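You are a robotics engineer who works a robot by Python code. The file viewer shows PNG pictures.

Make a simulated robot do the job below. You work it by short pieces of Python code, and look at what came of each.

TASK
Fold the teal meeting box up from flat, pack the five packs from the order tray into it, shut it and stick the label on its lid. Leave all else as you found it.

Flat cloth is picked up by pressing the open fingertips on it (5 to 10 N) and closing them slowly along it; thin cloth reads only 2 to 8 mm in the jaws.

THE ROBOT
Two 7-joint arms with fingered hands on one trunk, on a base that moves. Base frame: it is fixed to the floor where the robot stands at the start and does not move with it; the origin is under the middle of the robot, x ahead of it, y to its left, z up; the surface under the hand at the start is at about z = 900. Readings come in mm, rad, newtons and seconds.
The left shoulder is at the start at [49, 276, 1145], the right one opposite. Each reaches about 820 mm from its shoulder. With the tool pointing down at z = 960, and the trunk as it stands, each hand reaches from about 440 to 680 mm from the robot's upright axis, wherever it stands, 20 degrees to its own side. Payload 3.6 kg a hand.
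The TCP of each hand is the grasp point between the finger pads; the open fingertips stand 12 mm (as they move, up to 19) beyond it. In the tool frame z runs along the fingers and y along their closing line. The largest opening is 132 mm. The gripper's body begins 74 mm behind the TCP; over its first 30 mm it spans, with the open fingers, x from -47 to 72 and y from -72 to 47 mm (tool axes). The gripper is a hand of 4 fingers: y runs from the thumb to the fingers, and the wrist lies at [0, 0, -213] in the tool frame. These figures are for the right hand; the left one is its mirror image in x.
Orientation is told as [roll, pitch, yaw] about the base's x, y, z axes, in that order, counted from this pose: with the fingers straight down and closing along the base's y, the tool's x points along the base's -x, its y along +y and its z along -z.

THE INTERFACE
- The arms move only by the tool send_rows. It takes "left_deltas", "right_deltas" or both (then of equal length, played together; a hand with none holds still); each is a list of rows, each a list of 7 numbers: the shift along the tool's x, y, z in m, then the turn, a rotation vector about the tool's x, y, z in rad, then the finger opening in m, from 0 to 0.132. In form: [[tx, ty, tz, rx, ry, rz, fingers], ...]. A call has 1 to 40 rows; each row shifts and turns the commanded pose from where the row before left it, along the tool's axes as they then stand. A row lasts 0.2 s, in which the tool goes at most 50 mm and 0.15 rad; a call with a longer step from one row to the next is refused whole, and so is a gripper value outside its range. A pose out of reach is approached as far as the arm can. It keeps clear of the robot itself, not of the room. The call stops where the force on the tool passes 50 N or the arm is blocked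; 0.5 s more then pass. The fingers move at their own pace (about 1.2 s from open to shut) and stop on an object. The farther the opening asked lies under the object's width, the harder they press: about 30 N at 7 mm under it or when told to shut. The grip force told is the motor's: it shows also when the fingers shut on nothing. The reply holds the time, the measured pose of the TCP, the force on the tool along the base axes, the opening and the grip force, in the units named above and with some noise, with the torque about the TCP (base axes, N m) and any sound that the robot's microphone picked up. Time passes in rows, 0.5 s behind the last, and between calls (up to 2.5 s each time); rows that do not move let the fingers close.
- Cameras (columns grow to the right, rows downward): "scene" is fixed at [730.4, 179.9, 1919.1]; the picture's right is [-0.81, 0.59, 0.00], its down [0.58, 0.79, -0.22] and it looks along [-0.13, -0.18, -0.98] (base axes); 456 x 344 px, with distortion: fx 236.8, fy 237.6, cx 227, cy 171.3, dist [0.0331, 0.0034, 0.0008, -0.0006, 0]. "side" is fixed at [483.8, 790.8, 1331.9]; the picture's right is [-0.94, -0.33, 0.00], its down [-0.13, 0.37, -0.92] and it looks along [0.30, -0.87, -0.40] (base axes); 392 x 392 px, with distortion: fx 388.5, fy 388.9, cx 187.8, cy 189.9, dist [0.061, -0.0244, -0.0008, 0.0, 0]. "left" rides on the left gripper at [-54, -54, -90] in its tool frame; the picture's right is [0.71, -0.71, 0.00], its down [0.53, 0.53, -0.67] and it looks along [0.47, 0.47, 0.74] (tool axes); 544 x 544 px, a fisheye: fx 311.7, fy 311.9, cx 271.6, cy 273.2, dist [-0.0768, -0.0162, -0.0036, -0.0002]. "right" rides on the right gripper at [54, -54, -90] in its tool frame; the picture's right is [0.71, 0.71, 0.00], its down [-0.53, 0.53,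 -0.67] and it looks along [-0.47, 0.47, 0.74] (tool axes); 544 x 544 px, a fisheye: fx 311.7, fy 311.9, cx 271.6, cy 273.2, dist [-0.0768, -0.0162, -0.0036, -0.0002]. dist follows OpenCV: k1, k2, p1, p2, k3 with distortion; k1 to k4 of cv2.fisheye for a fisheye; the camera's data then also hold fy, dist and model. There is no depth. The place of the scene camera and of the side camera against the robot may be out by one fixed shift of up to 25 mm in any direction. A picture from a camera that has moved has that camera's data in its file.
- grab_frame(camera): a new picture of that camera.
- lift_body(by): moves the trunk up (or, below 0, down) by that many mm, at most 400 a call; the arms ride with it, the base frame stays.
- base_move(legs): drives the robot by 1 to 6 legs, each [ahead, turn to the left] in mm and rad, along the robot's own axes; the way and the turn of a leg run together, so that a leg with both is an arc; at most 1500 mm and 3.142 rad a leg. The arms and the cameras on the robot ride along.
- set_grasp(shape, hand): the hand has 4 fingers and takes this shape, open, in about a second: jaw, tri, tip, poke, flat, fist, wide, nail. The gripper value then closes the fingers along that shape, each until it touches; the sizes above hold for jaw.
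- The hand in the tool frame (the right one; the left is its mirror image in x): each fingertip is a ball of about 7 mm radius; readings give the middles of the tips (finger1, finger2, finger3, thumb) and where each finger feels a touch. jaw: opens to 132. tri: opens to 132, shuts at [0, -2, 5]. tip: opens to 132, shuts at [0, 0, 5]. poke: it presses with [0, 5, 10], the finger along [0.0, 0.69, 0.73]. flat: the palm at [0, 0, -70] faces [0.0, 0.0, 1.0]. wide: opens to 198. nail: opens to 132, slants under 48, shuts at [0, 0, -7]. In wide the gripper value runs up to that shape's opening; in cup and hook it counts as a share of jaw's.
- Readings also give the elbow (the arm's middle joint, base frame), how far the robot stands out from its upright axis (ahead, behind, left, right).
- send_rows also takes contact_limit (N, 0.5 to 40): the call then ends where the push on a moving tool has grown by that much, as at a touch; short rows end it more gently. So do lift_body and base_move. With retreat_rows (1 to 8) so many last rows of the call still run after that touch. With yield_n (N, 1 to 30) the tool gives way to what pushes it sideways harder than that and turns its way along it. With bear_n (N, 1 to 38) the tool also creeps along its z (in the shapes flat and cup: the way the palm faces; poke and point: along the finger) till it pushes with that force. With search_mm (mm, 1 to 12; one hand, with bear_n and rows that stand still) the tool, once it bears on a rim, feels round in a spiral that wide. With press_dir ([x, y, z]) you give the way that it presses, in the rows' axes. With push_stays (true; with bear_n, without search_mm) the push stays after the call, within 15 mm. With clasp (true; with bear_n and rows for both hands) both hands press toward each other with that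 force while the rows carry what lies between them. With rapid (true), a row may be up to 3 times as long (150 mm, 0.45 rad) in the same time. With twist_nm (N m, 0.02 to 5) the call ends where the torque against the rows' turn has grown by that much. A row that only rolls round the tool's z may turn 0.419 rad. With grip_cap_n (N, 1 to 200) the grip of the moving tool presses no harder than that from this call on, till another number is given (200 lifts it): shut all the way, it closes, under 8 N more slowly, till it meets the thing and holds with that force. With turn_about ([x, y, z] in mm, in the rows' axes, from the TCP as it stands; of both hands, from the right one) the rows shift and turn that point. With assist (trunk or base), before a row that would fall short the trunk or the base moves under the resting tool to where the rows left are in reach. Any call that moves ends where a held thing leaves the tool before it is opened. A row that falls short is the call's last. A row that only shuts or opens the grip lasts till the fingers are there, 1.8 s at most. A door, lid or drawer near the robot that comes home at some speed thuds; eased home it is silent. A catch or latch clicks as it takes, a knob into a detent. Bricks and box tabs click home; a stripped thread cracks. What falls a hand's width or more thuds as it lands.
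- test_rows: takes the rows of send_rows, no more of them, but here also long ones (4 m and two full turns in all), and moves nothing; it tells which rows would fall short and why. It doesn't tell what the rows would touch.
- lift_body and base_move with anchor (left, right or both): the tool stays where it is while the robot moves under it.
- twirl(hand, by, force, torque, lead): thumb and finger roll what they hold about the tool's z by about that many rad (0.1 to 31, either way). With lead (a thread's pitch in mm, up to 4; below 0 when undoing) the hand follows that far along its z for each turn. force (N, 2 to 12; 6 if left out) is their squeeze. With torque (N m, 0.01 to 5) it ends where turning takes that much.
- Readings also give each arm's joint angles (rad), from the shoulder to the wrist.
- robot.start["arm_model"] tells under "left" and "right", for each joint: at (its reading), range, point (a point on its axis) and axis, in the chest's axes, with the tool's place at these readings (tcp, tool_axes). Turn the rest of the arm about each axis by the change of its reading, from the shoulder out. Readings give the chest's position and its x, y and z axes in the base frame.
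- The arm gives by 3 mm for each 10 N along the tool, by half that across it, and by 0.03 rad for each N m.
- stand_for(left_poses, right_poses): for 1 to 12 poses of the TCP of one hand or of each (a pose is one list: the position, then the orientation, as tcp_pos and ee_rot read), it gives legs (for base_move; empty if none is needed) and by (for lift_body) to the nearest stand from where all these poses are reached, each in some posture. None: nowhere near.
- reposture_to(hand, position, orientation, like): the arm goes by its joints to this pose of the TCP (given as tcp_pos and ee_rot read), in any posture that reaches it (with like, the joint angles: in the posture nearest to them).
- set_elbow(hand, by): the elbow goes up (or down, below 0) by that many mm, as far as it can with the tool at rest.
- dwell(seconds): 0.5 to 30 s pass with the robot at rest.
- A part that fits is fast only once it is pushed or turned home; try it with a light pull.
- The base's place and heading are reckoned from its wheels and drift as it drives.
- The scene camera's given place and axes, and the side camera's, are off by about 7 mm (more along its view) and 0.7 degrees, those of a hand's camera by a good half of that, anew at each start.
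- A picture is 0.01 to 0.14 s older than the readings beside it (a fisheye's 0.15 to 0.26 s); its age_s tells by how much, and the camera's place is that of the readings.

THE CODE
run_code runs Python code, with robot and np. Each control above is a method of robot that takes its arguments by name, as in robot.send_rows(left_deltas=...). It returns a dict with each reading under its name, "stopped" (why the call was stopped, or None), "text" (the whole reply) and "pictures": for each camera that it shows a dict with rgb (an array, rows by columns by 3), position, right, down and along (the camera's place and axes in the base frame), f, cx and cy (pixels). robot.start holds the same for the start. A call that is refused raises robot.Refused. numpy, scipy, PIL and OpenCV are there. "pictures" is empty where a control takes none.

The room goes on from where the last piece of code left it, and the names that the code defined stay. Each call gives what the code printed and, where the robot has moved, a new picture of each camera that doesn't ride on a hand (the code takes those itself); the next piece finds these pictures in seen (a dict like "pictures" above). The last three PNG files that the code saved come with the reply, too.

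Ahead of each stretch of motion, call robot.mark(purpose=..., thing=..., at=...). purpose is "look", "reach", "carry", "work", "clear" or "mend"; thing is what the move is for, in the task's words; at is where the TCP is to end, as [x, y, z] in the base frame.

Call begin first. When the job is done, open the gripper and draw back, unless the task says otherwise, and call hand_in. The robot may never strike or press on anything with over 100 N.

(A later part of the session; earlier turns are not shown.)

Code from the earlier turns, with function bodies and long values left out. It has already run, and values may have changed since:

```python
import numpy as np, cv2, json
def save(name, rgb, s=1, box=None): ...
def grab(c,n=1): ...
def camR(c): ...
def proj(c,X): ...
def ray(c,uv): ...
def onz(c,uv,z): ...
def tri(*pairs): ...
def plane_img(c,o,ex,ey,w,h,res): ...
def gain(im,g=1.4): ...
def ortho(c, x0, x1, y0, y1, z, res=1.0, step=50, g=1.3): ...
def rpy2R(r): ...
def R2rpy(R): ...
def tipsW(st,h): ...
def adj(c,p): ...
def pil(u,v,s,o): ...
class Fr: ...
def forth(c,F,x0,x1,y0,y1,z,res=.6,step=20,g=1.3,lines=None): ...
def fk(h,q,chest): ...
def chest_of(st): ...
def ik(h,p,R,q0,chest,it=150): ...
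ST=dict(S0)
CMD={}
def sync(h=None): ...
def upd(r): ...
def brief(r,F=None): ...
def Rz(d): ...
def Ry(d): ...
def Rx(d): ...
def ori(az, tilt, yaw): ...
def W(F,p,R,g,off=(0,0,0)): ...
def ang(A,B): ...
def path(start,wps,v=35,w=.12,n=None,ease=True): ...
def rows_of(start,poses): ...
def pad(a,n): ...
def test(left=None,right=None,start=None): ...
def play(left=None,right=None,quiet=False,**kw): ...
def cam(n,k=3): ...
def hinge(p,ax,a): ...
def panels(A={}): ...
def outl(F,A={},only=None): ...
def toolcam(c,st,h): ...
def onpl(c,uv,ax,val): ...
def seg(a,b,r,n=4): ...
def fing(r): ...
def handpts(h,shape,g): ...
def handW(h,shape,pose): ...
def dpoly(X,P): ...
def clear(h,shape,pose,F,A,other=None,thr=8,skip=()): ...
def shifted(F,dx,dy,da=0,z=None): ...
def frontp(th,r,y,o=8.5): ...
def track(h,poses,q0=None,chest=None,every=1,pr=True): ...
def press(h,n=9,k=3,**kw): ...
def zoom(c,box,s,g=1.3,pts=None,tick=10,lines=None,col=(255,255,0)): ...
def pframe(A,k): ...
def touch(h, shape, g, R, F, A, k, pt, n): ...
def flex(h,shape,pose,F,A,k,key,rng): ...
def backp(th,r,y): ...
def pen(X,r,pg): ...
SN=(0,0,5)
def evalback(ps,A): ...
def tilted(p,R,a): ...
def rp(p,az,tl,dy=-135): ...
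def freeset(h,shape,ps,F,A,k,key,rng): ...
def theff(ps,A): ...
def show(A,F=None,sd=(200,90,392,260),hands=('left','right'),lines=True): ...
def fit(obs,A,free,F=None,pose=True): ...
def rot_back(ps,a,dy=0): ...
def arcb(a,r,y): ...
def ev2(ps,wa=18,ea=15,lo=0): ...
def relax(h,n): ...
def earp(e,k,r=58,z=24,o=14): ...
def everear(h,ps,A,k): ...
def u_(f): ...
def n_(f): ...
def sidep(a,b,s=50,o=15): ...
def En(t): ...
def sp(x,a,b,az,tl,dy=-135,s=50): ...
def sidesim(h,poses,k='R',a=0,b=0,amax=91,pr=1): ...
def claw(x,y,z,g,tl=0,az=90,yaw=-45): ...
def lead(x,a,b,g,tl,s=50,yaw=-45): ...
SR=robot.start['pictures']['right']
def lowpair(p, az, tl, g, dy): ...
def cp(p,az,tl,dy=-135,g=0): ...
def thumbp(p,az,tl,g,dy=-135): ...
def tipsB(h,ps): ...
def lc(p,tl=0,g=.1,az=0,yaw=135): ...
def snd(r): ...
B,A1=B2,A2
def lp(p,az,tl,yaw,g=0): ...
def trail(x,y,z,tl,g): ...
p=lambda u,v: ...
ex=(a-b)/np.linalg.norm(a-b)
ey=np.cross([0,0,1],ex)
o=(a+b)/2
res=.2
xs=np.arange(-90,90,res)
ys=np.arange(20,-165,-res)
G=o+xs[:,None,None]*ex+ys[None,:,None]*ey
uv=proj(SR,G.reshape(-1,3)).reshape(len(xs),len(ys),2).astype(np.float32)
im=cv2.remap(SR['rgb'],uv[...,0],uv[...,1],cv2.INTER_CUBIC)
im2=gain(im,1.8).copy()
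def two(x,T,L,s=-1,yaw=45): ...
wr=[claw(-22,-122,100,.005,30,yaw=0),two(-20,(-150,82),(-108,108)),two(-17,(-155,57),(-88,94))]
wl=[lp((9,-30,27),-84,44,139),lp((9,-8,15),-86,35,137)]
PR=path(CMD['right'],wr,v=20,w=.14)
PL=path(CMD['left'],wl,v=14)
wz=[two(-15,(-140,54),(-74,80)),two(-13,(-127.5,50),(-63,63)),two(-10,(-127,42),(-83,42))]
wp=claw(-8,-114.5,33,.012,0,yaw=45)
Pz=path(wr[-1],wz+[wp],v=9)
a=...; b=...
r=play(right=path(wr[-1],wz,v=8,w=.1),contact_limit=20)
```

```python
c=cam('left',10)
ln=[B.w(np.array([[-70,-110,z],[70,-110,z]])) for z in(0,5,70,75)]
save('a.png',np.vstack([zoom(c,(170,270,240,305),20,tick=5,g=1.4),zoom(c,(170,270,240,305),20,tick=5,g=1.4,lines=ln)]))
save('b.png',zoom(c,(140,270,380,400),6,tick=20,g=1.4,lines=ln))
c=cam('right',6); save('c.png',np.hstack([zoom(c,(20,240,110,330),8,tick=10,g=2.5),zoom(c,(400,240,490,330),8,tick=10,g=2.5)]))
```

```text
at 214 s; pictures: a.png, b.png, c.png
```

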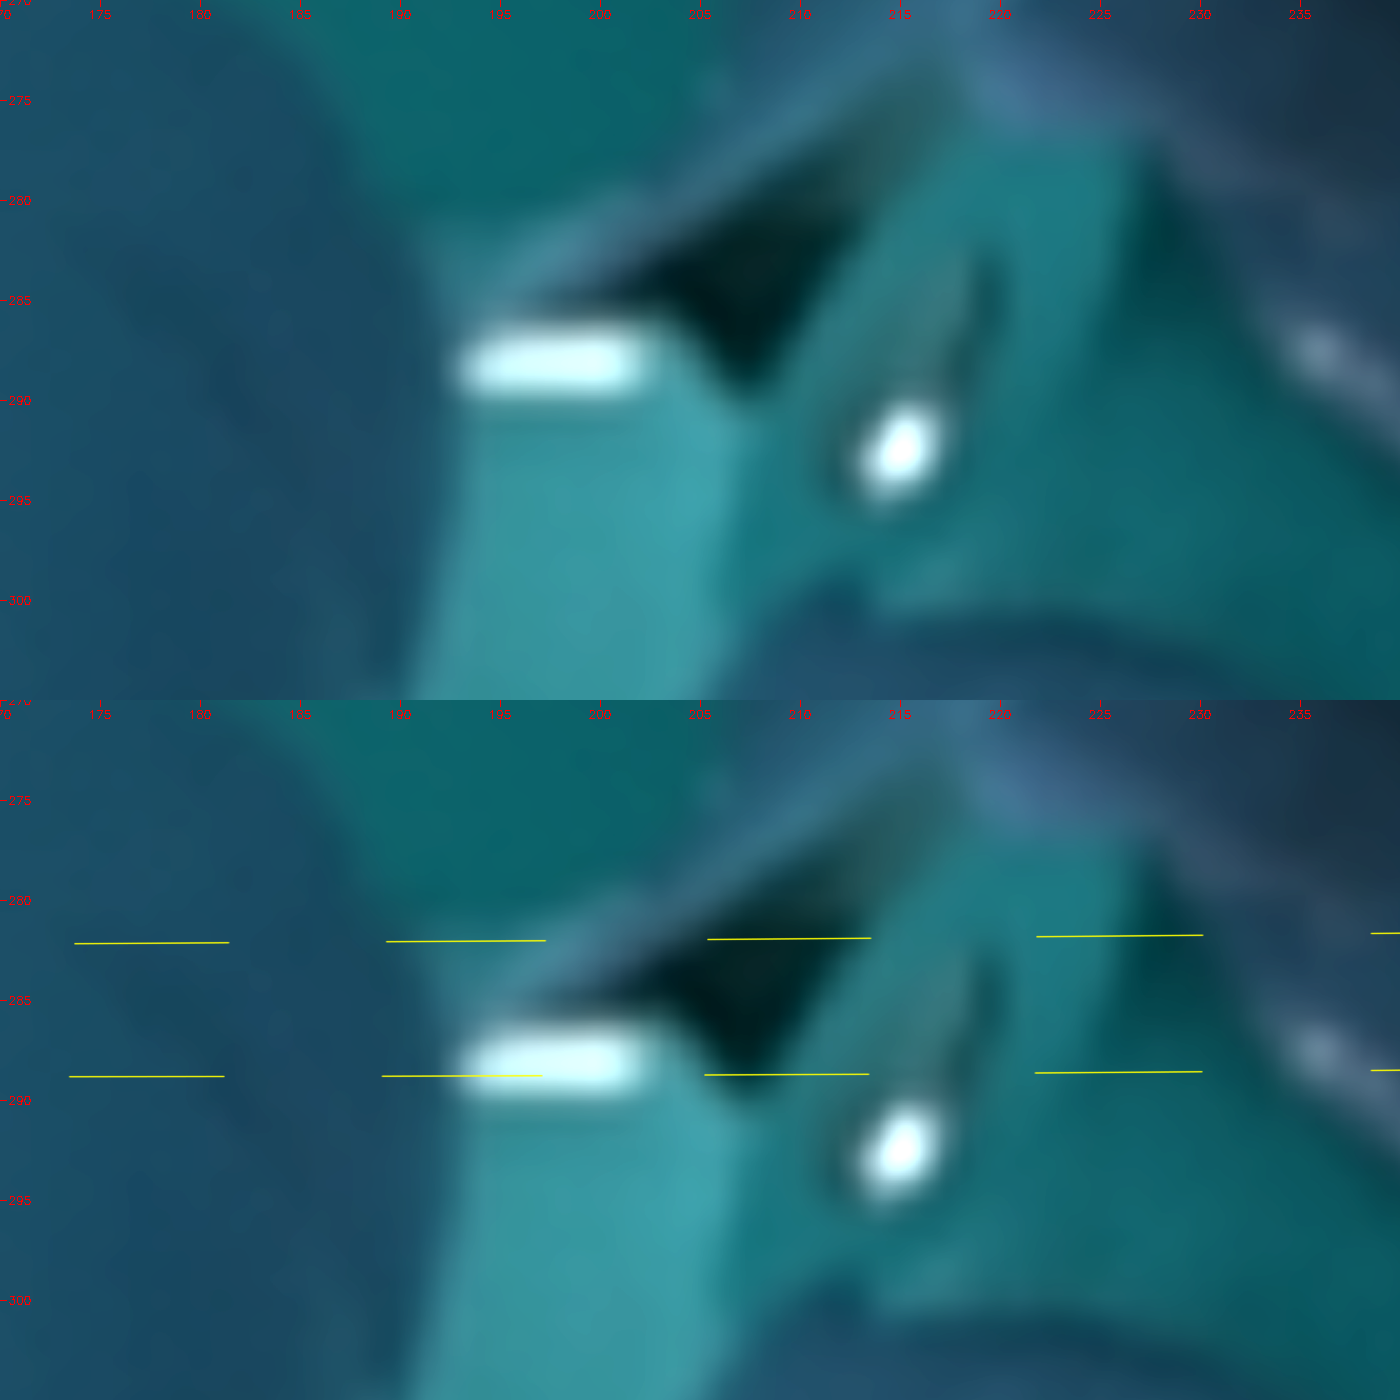

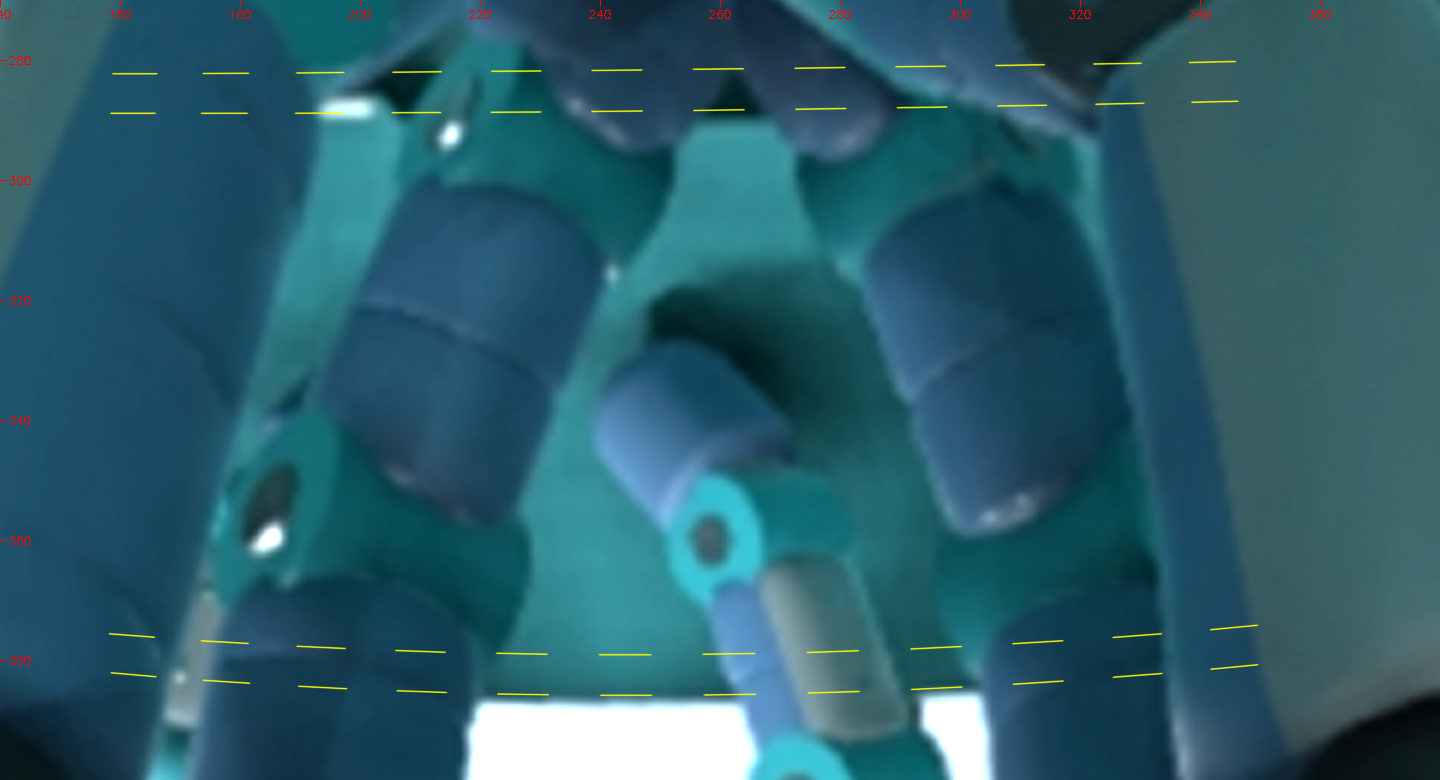

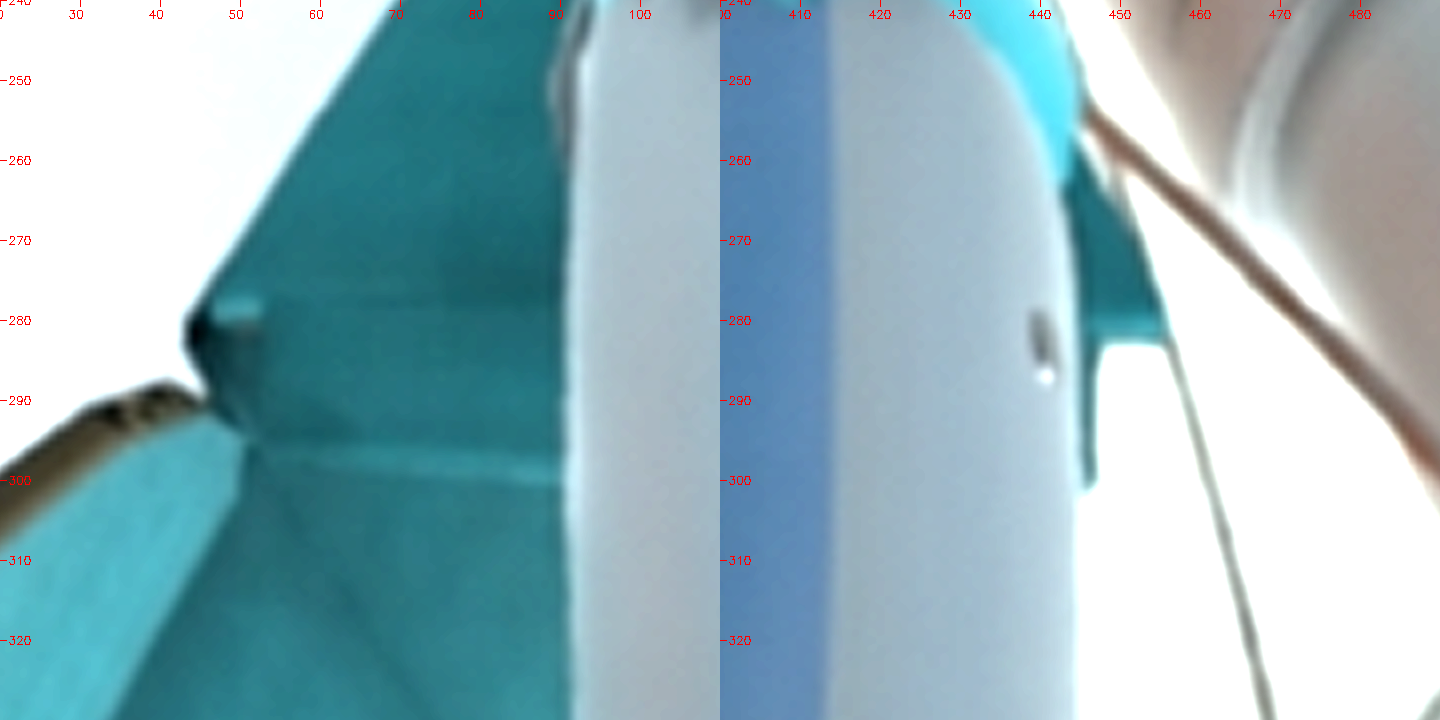

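```python
wp=claw(-11,-114,43,0,-2,yaw=45)
robot.mark(purpose='work',thing='right inner panel of the meeting box, tabs into the slots',at=[float(x) for x in wp[0]])
r=play(right=path(CMD['right'],[wp],n=2)+[wp]); snd(r)
print(B.l(tipsW(ST,'right')).round(1).tolist())
d=wp[1].T@np.array([0,0,-1.])
r=play(right=[wp]*5,bear_n=36,press_dir=[float(x) for x in d]); snd(r); sync('right')
print(B.l(tipsW(ST,'right')).round(1).tolist())
c=cam('left',10)
save('a.png',zoom(c,(140,270,380,400),6,tick=20,g=1.4,lines=ln))
c=cam('right',4); save('b.png',zoom(c,(0,0,544,544),2,tick=50,g=1.8))
```

```text
t 214.9 stopped: None
left pos [488.6 -15.1 917.2] err [-0.5 -1.8  1.7] rerr [-0.002 -0.002  0.001] F [ 0.3  0.4 15.1] w 0.4 29.6 q [ 1.02  0.47 -1.22  1.66 -1.99  0.92  2.22] elb [ 376.  377. 1115.]
right pos [ 477.1 -125.4  948.5] err [-1.7  0.  -1.5] rerr [0.003 0.004 0.002] F [-0.6  3.1  0.9] w 34.5 30.2 q [ 1.97  0.59 -2.28  1.86 -1.22  0.66  1.97] elb [ 397. -278. 1388.]
  > left_still pressing with: 15
  > right_touch: [[15.8, 2.4, 5.4], [3.2, 4.0, 3.1], [-4.0, -2.4, 2.9], [-2.8, -16.0, 1.9]]
  > right joints allow a turn about the tool's z of: [1.396, -5.061]
[[-25.9, -126.2, 44.8], [-17.6, -108.1, 48.1], [-7.8, -108.4, 47.9], [0.6, -126.4, 45.9]]
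t 216.2 stopped: None
left pos [488.3 -14.9 917.2] err [-0.8 -1.6  1.7] rerr [-0.006 -0.008  0.001] F [ 4.4 -0.7 14.8] w 0.4 30.1 q [ 1.02  0.47 -1.22  1.66 -1.99  0.92  2.22] elb [ 376.  377. 1115.]
right pos [ 477.3 -124.4  946.4] err [-1.5  1.1 -3.6] rerr [-0.004 -0.007  0.003] F [-4.8 -3.4 36.6] w 35.0 29.5 q [ 1.96  0.58 -2.29  1.85 -1.23  0.66  1.98] elb [ 399. -278. 1387.]
  > left_mean force: [2.52, -2.04, 14.01]
  > left_still pressing with: 15
  > right_mean force: [-3.22, -0.24, 21.99]
  > right_touch: [[16.0, 3.5, 6.5], [2.6, 4.4, 2.8], [-3.7, -3.1, 2.5], [-2.6, -14.9, 1.0]]
  > right joints allow a turn about the tool's z of: [1.222, -5.061]
[[-24.3, -126.0, 43.5], [-17.3, -107.0, 45.9], [-7.8, -107.3, 47.0], [0.9, -125.4, 44.0]]
at 216 s; pictures: scene, side, a.png, b.png
```

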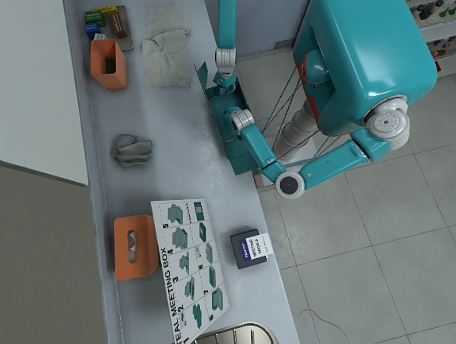

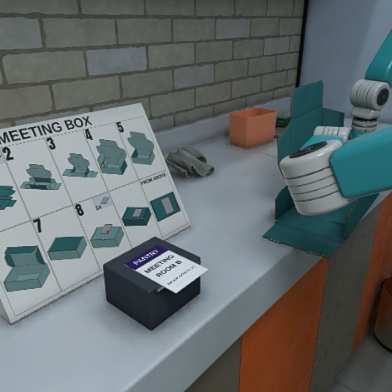

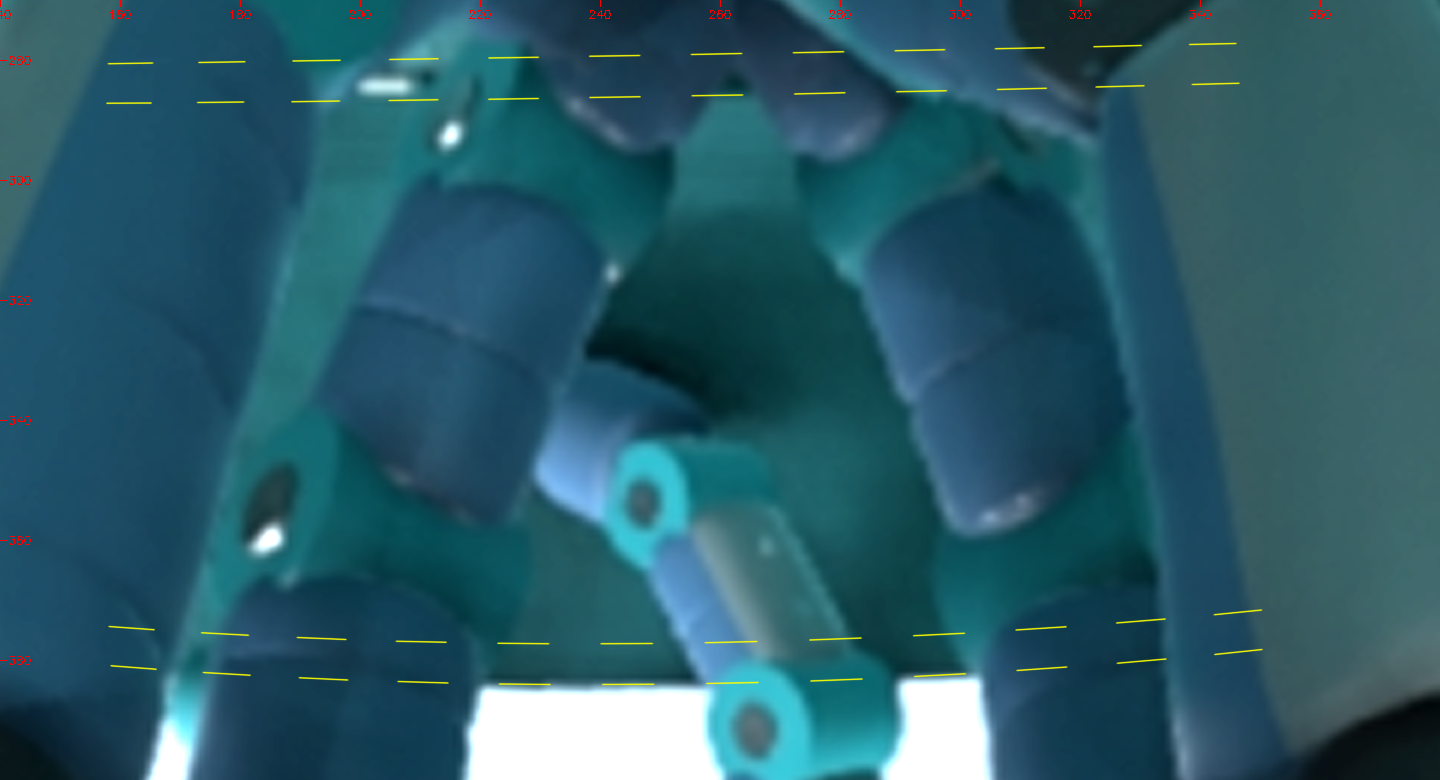

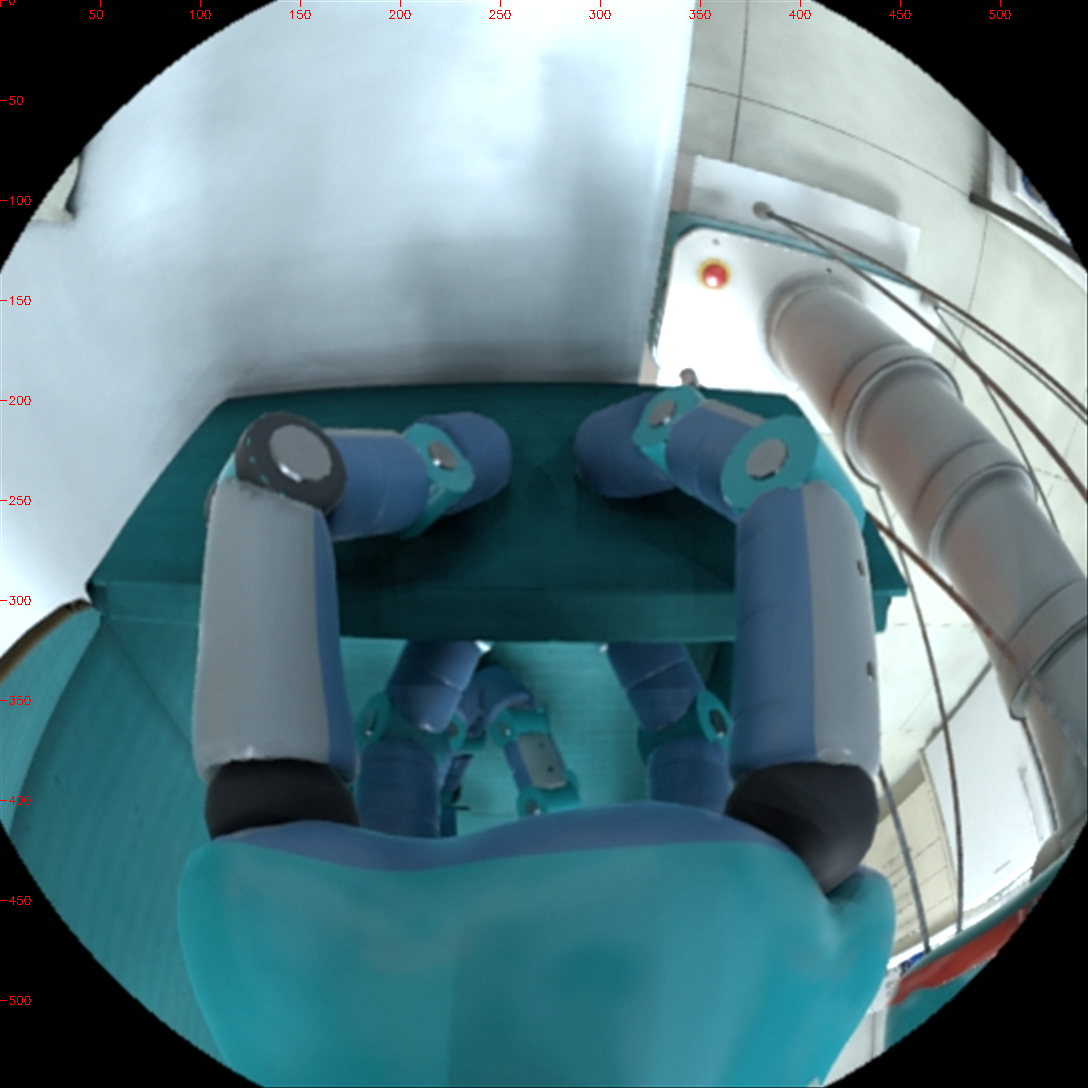

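```python
p0,R0,g0=CMD['right']
r=play(right=[(p0,R0,0)]*2+[(p0-[0,0,2.*k],R0,0) for k in(1,2,3)]+[(p0-[0,0,6],R0,0)]*2,grip_cap_n=17); snd(r)
print(B.l(tipsW(ST,'right')).round(1).tolist())
c=cam('left',10)
save('a.png',zoom(c,(140,270,380,400),6,tick=20,g=1.4,lines=ln))
c=cam('right',4); save('b.png',zoom(c,(0,150,544,400),3,tick=50,g=1.8))
```

```text
t 217.7 stopped: None
left pos [488.3 -14.9 917.2] err [-0.8 -1.6  1.7] rerr [-0.005 -0.006  0.002] F [ 2.9 -0.5 14.6] w 0.4 30.2 q [ 1.02  0.47 -1.22  1.66 -1.99  0.92  2.22] elb [ 376.  377. 1115.]
right pos [ 480.3 -124.7  937.1] err [ 3.1 -0.3 -3.3] rerr [ 0.002 -0.002 -0.004] F [-2.2 -3.2 25.8] w 36.1 17.1 q [ 1.92  0.59 -2.25  1.84 -1.29  0.69  2.01] elb [ 402. -285. 1373.]
  > left_mean force: [3.15, -1.46, 15.76]
  > left_still pressing with: 15
  > right_mean force: [-2.79, -2.61, 26.51]
  > right_touch: [[14.9, 3.8, 3.9], [2.8, 4.9, 4.1], [-5.3, -2.8, 4.5], [-3.5, -14.3, -0.9]]
  > right joints allow a turn about the tool's z of: [1.222, -5.061]
[[-21.4, -126.5, 34.2], [-15.4, -107.2, 37.0], [-4.0, -107.8, 35.4], [2.9, -124.6, 35.5]]
at 218 s; pictures: scene, side, a.png, b.png
```

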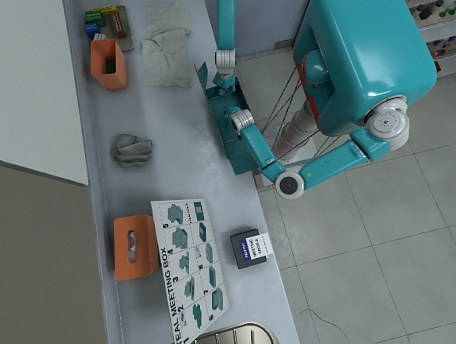

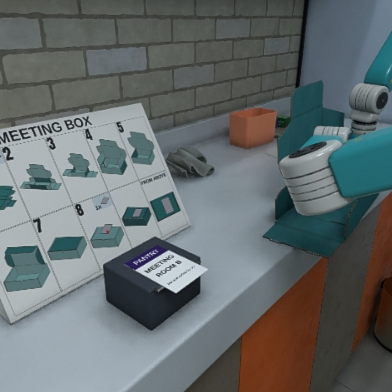

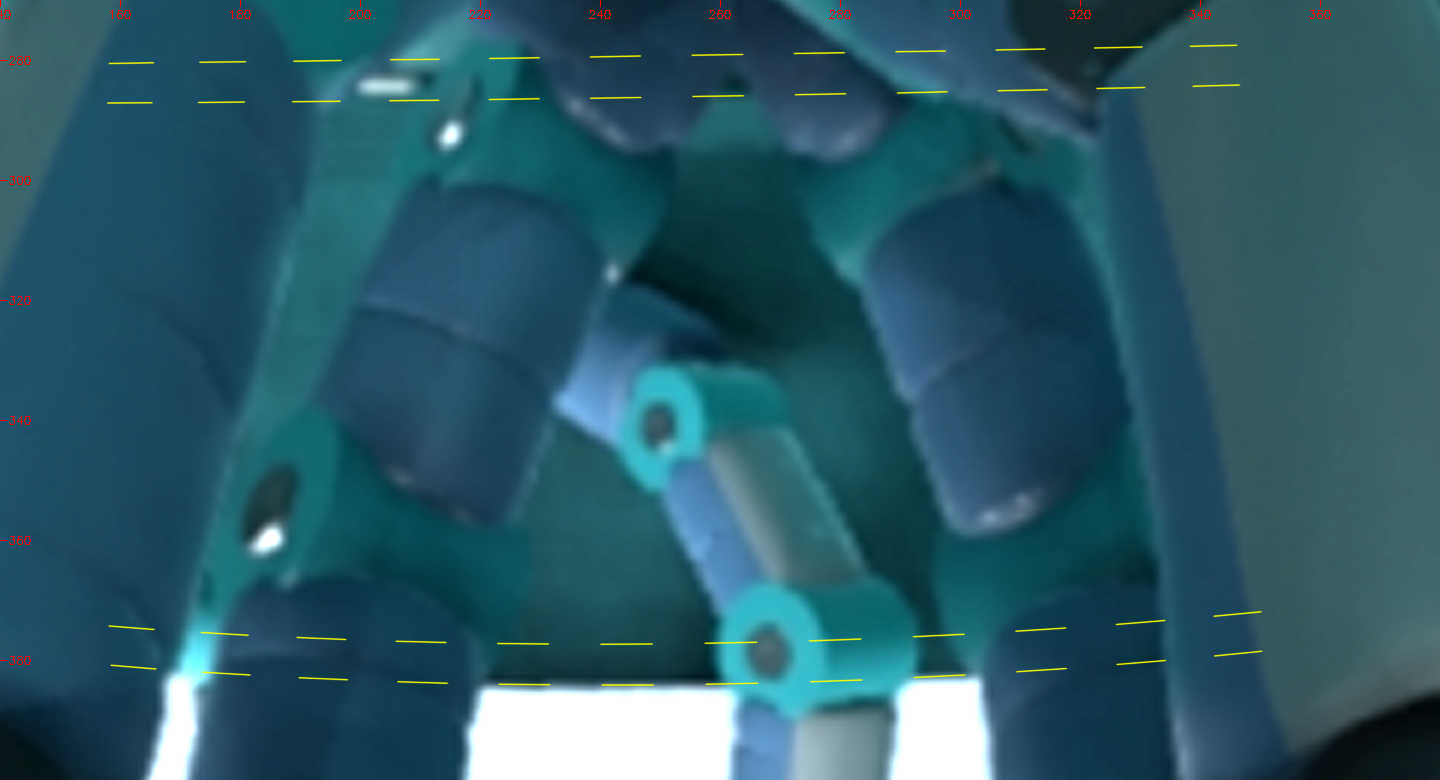

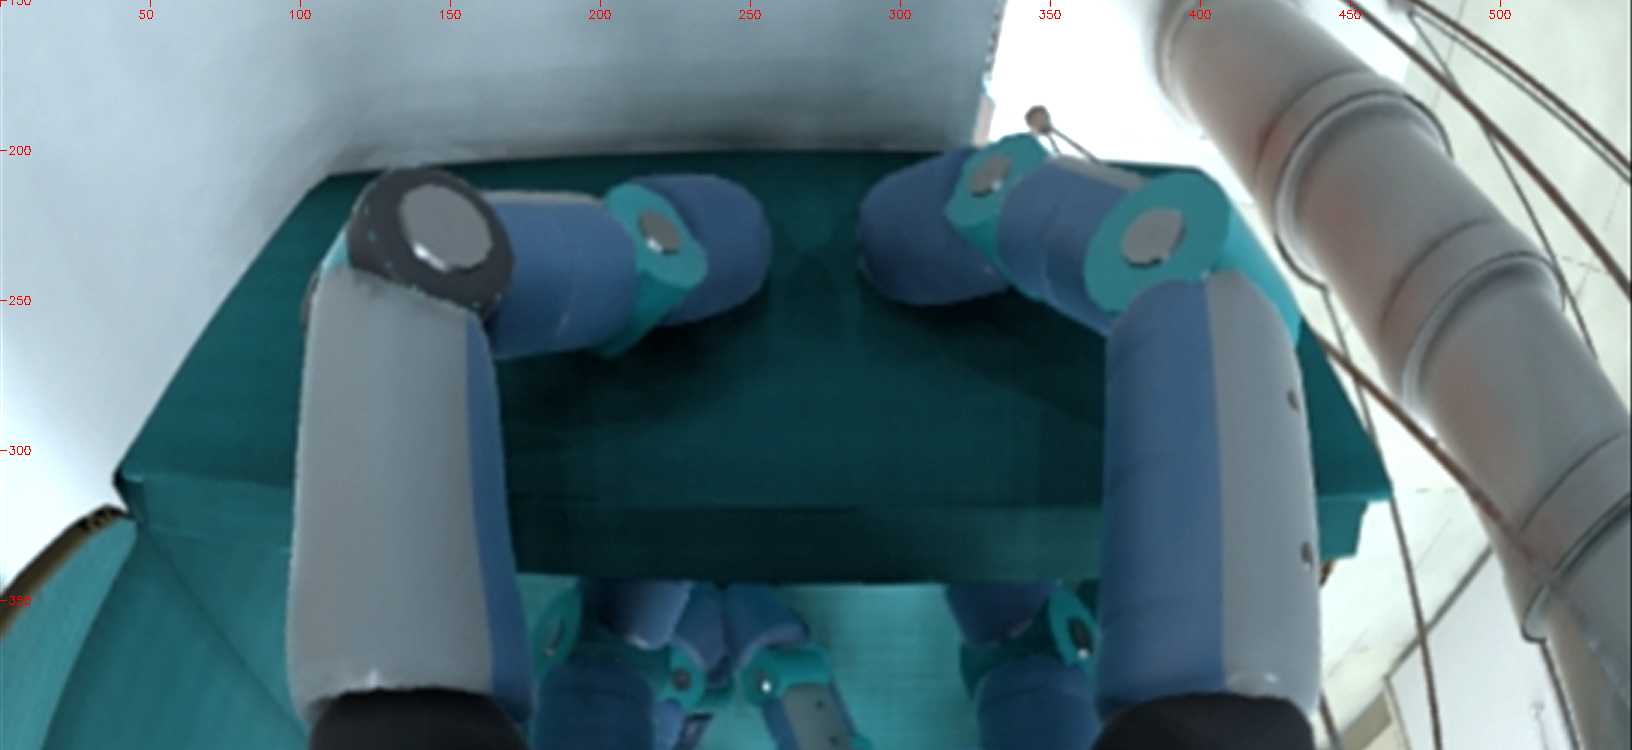

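```python
A=dict(A1,outR=90,inR=180,back=88,lid=-2)
print(B.l(tipsW(ST,'left')).round(1).tolist())
for rx,rz,rtl in((-28,60,0),(-32,62,10),(-36,62,15)):
  R_=claw(rx,-115,rz,.006,rtl,yaw=45); print('R',rx,rz,rtl,clear('right','jaw',R_,B,A,thr=8,skip=('inR','outR','efR','ebR')))
  for x0,az,tl,yaw in((28,-82,37,143),(34,-76,38,149),(30,-80,44,175),(36,-72,44,180)):
    L_=lp((x0,-98.5,10.5),az,tl,yaw)
    print('  ',x0,az,tl,yaw,tipsB('left',L_)[:,1:].tolist(),clear('left','jaw',L_,B,A,other=('right','jaw',R_),thr=9,skip=('efR','ebR','outR')))
for rx in(-15,-25):
  hs=7/np.sqrt(2); t=np.radians(28); R_=claw(rx,-112.8+hs*np.cos(t),82+hs*np.sin(t),0,28,yaw=45)
  print(rx,clear('right','jaw',R_,B,A,other=('left','jaw',lp((30,-98.5,10.5),-80,38,145)),thr=9))
```

```text
[[5.7, -4.6, 8.7], [5.6, -11.5, 11.9], [12.2, -9.5, 13.3], [12.4, -5.7, 10.2]]
R -28 60 0 {}
   28 -82 37 143 [[-95.0, 8.0], [-103.0, 13.0], [-102.0, 13.0], [-94.0, 8.0]] {'floor': (-1, 'tip0'), 'inR': (0, 'tip1'), 'counter': (3, 'tip0'), 'hand': (6, 'f1', 'f2')}
   34 -76 38 149 [[-96.0, 7.0], [-103.0, 14.0], [-101.0, 14.0], [-94.0, 7.0]] {'floor': (-1, 'tip0'), 'inR': (-1, 'tip1'), 'counter': (2, 'tip0'), 'hand': (6, 'f1', 'f2')}
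   30 -80 44 175 [[-98.0, 9.0], [-104.0, 15.0], [-99.0, 12.0], [-93.0, 6.0]] {'floor': (-2, 'tip3'), 'inR': (-1, 'tip1'), 'counter': (1, 'tip3'), 'hand': (17, 'body', 'f2')}
   36 -72 44 180 [[-99.0, 9.0], [-104.0, 15.0], [-98.0, 12.0], [-93.0, 6.0]] {'floor': (-2, 'tip3'), 'inR': (-1, 'tip1'), 'counter': (1, 'tip3'), 'hand': (13, 'body', 'f2')}
R -32 62 10 {}
   28 -82 37 143 [[-95.0, 8.0], [-103.0, 13.0], [-102.0, 13.0], [-94.0, 8.0]] {'floor': (-1, 'tip0'), 'inR': (0, 'tip1'), 'counter': (3, 'tip0'), 'hand': (15, 'f1', 'f2')}
   34 -76 38 149 [[-96.0, 7.0], [-103.0, 14.0], [-101.0, 14.0], [-94.0, 7.0]] {'floor': (-1, 'tip0'), 'inR': (-1, 'tip1'), 'counter': (2, 'tip0'), 'hand': (15, 'f1', 'f2')}
   30 -80 44 175 [[-98.0, 9.0], [-104.0, 15.0], [-99.0, 12.0], [-93.0, 6.0]] {'floor': (-2, 'tip3'), 'inR': (-1, 'tip1'), 'counter': (1, 'tip3'), 'hand': (24, 'body', 'f2')}
   36 -72 44 180 [[-99.0, 9.0], [-104.0, 15.0], [-98.0, 12.0], [-93.0, 6.0]] {'floor': (-2, 'tip3'), 'inR': (-1, 'tip1'), 'counter': (1, 'tip3'), 'hand': (21, 'body', 'f2')}
R -36 62 15 {}
   28 -82 37 143 [[-95.0, 8.0], [-103.0, 13.0], [-102.0, 13.0], [-94.0, 8.0]] {'floor': (-1, 'tip0'), 'inR': (0, 'tip1'), 'counter': (3, 'tip0'), 'hand': (19, 'f1', 'f2')}
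   34 -76 38 149 [[-96.0, 7.0], [-103.0, 14.0], [-101.0, 14.0], [-94.0, 7.0]] {'floor': (-1, 'tip0'), 'inR': (-1, 'tip1'), 'counter': (2, 'tip0'), 'hand': (20, 'f1', 'f2')}
   30 -80 44 175 [[-98.0, 9.0], [-104.0, 15.0], [-99.0, 12.0], [-93.0, 6.0]] {'floor': (-2, 'tip3'), 'inR': (-1, 'tip1'), 'counter': (1, 'tip3'), 'hand': (29, 'body', 'f2')}
   36 -72 44 180 [[-99.0, 9.0], [-104.0, 15.0], [-98.0, 12.0], [-93.0, 6.0]] {'floor': (-2, 'tip3'), 'inR': (-1, 'tip1'), 'counter': (1, 'tip3'), 'hand': (25, 'body', 'f2')}
-15 {'outR': (2, 'tip0'), 'inR': (1, 'tip3'), 'hand': (15, 'tip2', 'f1')}
-25 {'outR': (2, 'tip0'), 'inR': (1, 'tip3'), 'hand': (20, 'tip2', 'f1')}
at 218 s; pictures: none, as the robot has not moved
```

```python
relax('right',26)
p0,R0,g0=CMD['right']; pm=p0+[0,0,.54*26]
R_=claw(-29,-115,57,0,3,yaw=45)
robot.mark(purpose='mend',thing='right wall of the meeting box',at=[float(x) for x in R_[0]])
r=play(right=[(pm-[0,0,5],R0,0),(pm,R0,0),(pm,R0,0)]+path((pm,R0,0),[R_],v=9),grip_cap_n=4.5); snd(r)
relax('left',15)
wl=[lp((10,-14,18),-85,36,140),lp((26,-70,18),-81,43,170),lp((30,-96,13.5),-80,44,175)]
robot.mark(purpose='reach',thing='foot of the right inner panel',at=[float(x) for x in wl[-1][0]])
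r=play(left=path(CMD['left'],wl,v=18)); snd(r)
print(B.l(tipsW(ST,'left')).round(1).tolist(),B.l(tipsW(ST,'right')).round(1).tolist())
A1.update(outR=90,inR=178,back=88,lid=-2)
show(A1,B,sd=(200,50,392,260))
```

```text
t 219.1 stopped: stopped in row 5 (right hand): the held thing left the tool; the commanded pose is now the measured one
left pos [488.4 -15.  917.2] err [-0.7 -1.7  1.7] rerr [-0.004 -0.001  0.002] F [ 1.3  0.3 14.3] w 0.4 30.6 q [ 1.02  0.47 -1.22  1.66 -1.99  0.92  2.22] elb [ 376.  377. 1115.]
right pos [ 475.2 -125.7  942.3] err [ 14.3   2.9 -21.7] rerr [-0.081 -0.003  0.001] F [-0.4  0.2  1.7] w 32.7 4.7 q [ 1.92  0.61 -2.24  1.85 -1.28  0.7   2.  ] elb [ 400. -292. 1378.]
  > left_still pressing with: 15
  > right_touch: [[16.0, 3.9, 3.0], [3.7, 10.3, 3.8], [-10.0, -3.8, 2.8], [-4.2, -16.7, 2.4]]
  > right joints allow a turn about the tool's z of: [1.396, -5.061]
  > stopped in row 5 (right hand): the held thing left the tool; the commanded pose is now the measured one
t 221.5 stopped: None
left pos [520.4 -92.  914.8] err [ 3.5  8.5 -4.3] rerr [0.004 0.018 0.007] F [ 3.1 12.1  1.6] w 0.4 30.0 q [ 0.93  0.22 -1.07  1.42 -2.15  0.87  2.78] elb [ 358.  311. 1073.]
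right pos [ 476.4 -130.1  940.7] err [ 1.2 -4.4 -1.6] rerr [ 0.004 -0.007 -0.011] F [ -1.1 -10.8   5.6] w 26.8 4.9 q [ 1.93  0.62 -2.25  1.87 -1.29  0.68  2.01] elb [ 400. -295. 1380.]
  > left_touch: [-, [-4.8, 37.6, -39.7], -, -]
  > right_touch: [[16.5, 3.1, 4.2], -, [-45.7, -0.2, -29.4], [-3.7, -15.2, 4.0]]
  > left joints allow a turn about the tool's z of: [6.283, -0.524]
[[28.4, -88.0, 7.7], [34.1, -92.0, 11.8], [40.4, -87.9, 9.9], [35.5, -85.0, 7.0]] [[-27.0, -132.0, 34.5], [-21.8, -110.8, 37.1], [-6.7, -111.9, 35.3], [0.7, -132.5, 35.7]]
at 222 s; pictures: scene, side, a.png, b.png, c.png
```

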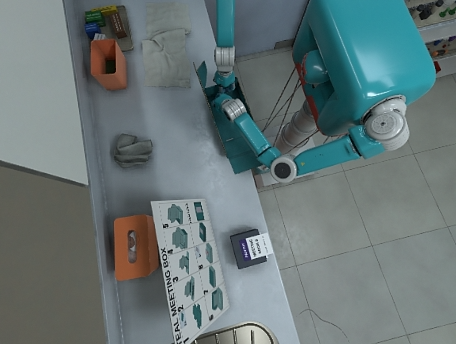

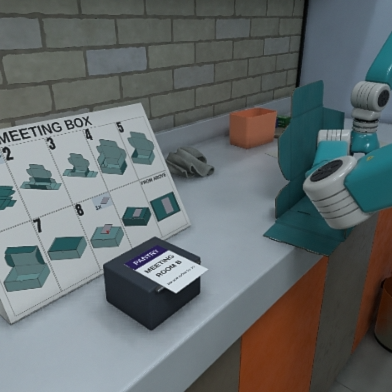

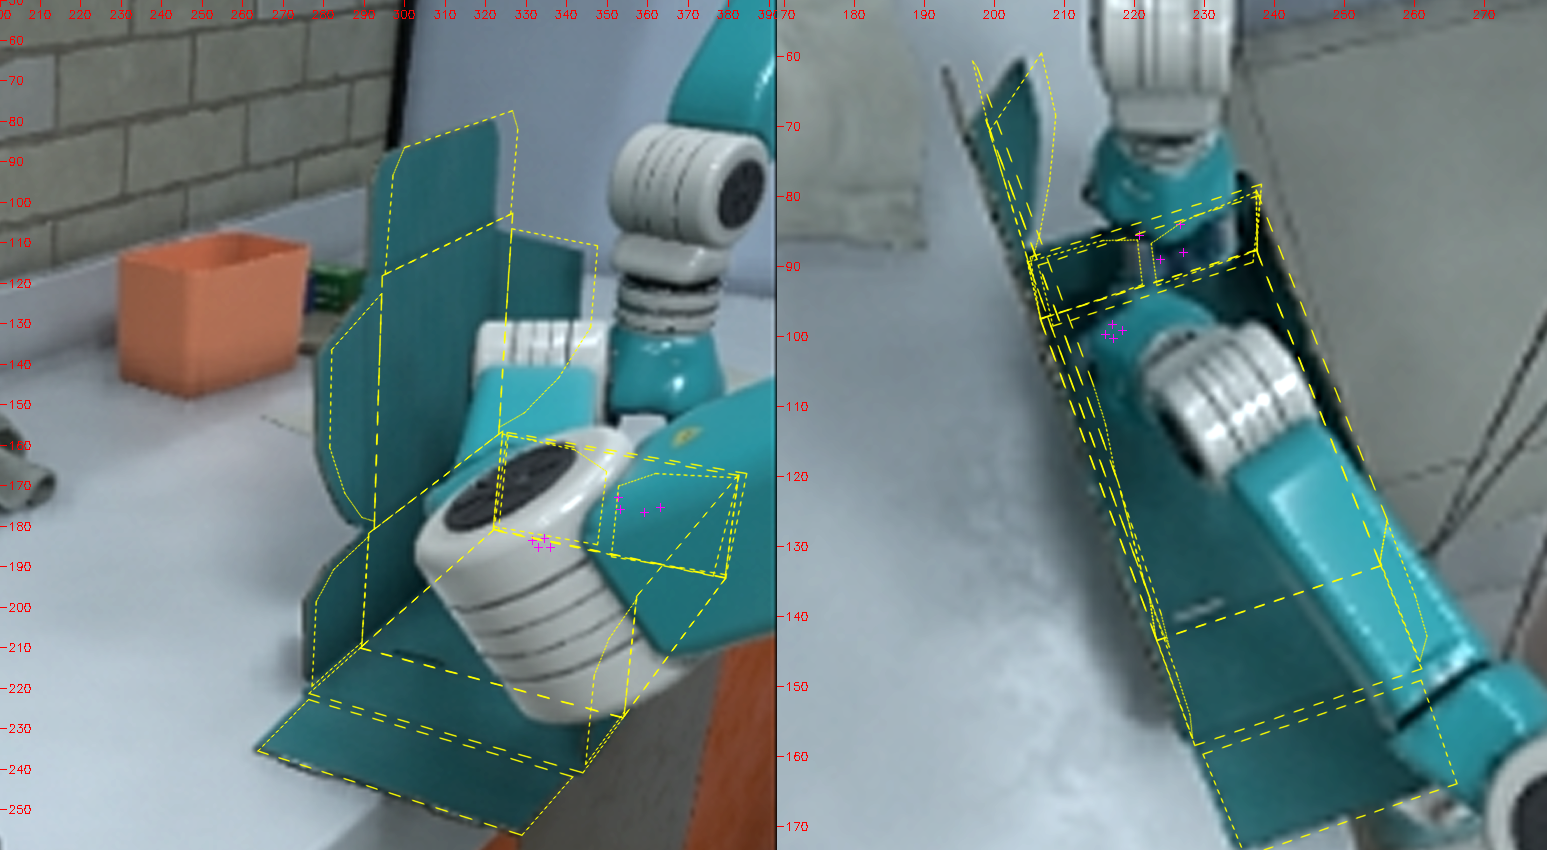

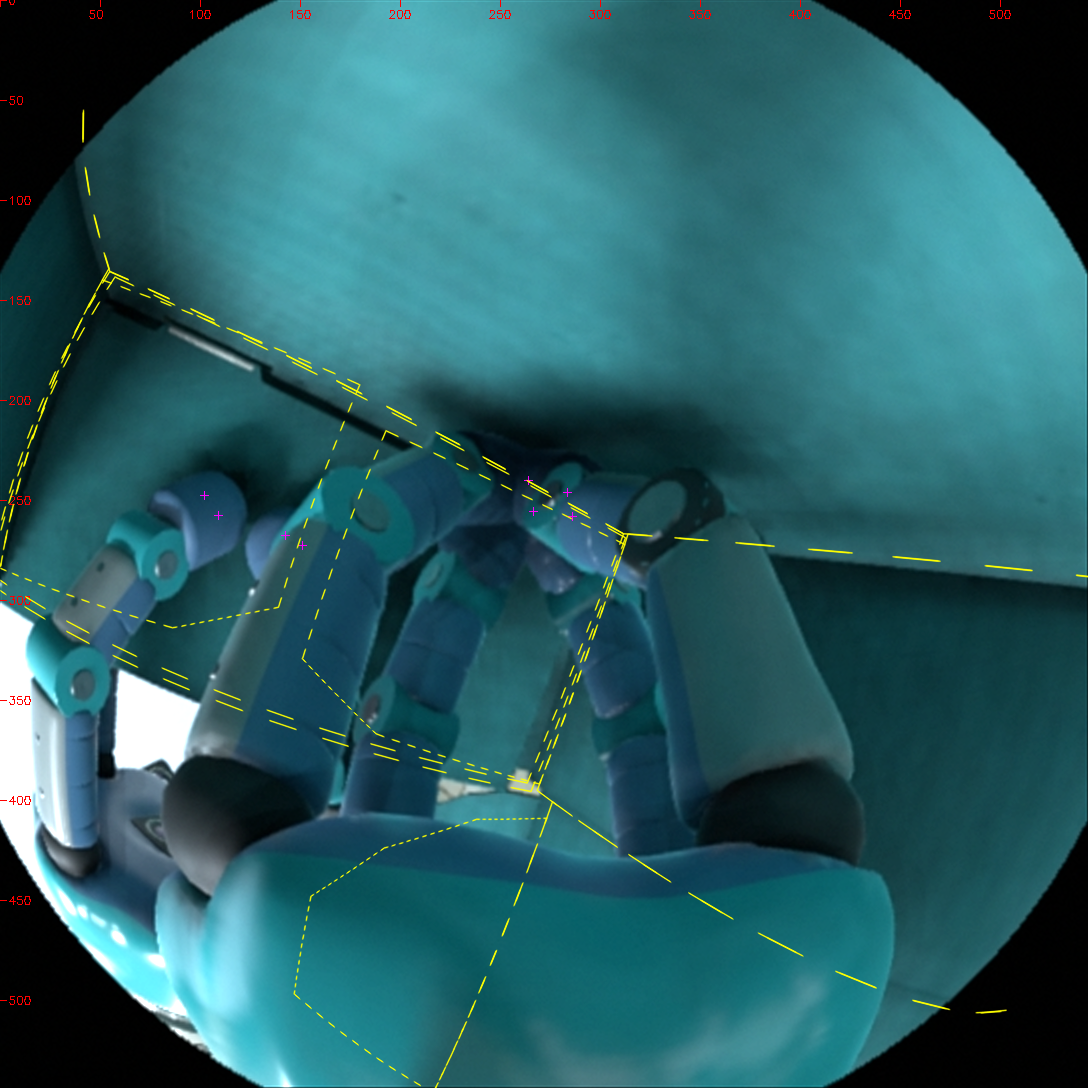

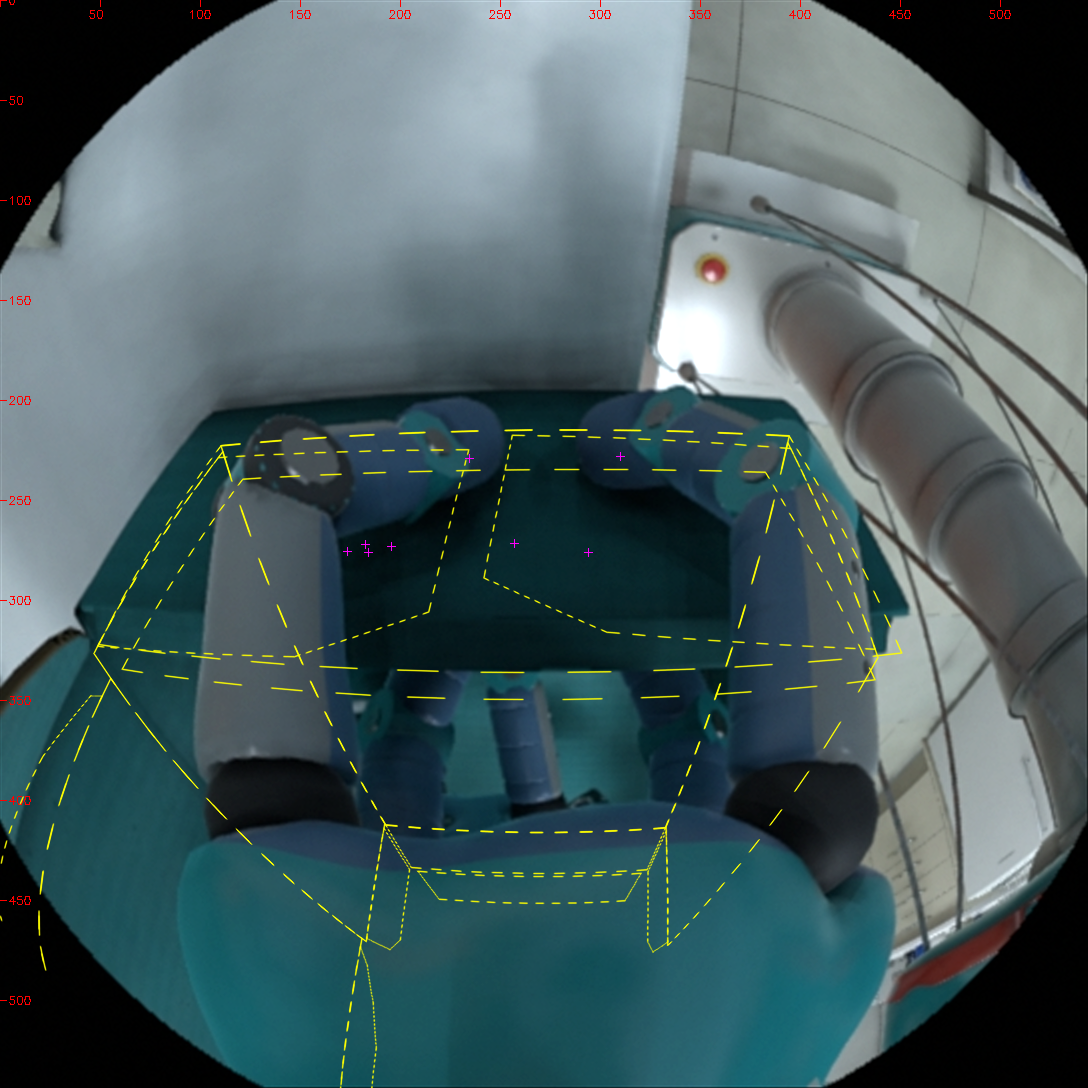

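```python
R_=claw(-30,-116,58,0,3,yaw=45)
lb=lp((30,-80,15),-80,44,175)
robot.mark(purpose='mend',thing='right wall of the meeting box',at=[float(x) for x in R_[0]])
r=play(left=path(CMD['left'],[lb],n=2)); snd(r)
for k in range(4):
    r=play(right=path((CMD['right'][0],CMD['right'][1],0),[R_],v=10),quiet=True); snd(r); print(r['stopped'],B.l(tipsW(ST,'right')).round(1).tolist())
    if not r['stopped']: break
brief(r)
show(A1,B,sd=(200,50,392,260))
```

```text
t 222.4 stopped: None
left pos [515.  -84.3 916.7] err [-0.4  0.3 -3.9] rerr [0.011 0.016 0.003] F [ 2.5  2.6 -1.3] w 0.4 30.2 q [ 0.93  0.26 -1.08  1.47 -2.15  0.88  2.8 ] elb [ 363.  322. 1076.]
right pos [ 477.1 -126.4  940.3] err [ 1.9 -0.6 -2. ] rerr [-0.001 -0.003  0.   ] F [-2.  -2.7  2.2] w 26.8 4.6 q [ 1.93  0.61 -2.25  1.86 -1.28  0.69  2.  ] elb [ 398. -288. 1379.]
  > left_touch: [-, [-3.0, 39.1, -36.2], -, -]
  > right_touch: [[14.8, 4.7, 2.8], [3.9, 7.2, 3.9], [-46.4, 2.6, -28.6], [-4.0, -15.5, 4.7]]
  > left joints allow a turn about the tool's z of: [6.283, -0.524]
None [[-40.4, -129.5, 57.0], [-36.5, -107.9, 58.1], [-18.8, -107.3, 58.1], [-12.5, -131.1, 56.0]]
t 223.7 stopped: None
left pos [514.9 -83.4 918.5] err [-0.6  1.2 -2.1] rerr [0.013 0.012 0.001] F [ 0.1 -0.4  1.8] w 0.4 29.9 q [ 0.93  0.26 -1.09  1.48 -2.15  0.88  2.8 ] elb [ 362.  322. 1077.]
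right pos [ 462.5 -129.9  963.1] err [ 2.4 -0.2 -1.9] rerr [-0.007  0.001 -0.001] F [ 0.4  0.8 -1.7] w 26.5 3.5 q [ 1.96  0.71 -2.24  1.96 -1.28  0.65  1.99] elb [ 386. -316. 1394.]
  > right_touch: [[13.8, 4.0, 3.5], [4.4, 10.1, 4.0], [-8.1, -4.0, 3.6], [-3.7, -15.5, 5.0]]
  > right joints allow a turn about the tool's z of: [1.396, -5.061]
at 224 s; pictures: scene, side, a.png, b.png, c.png
```

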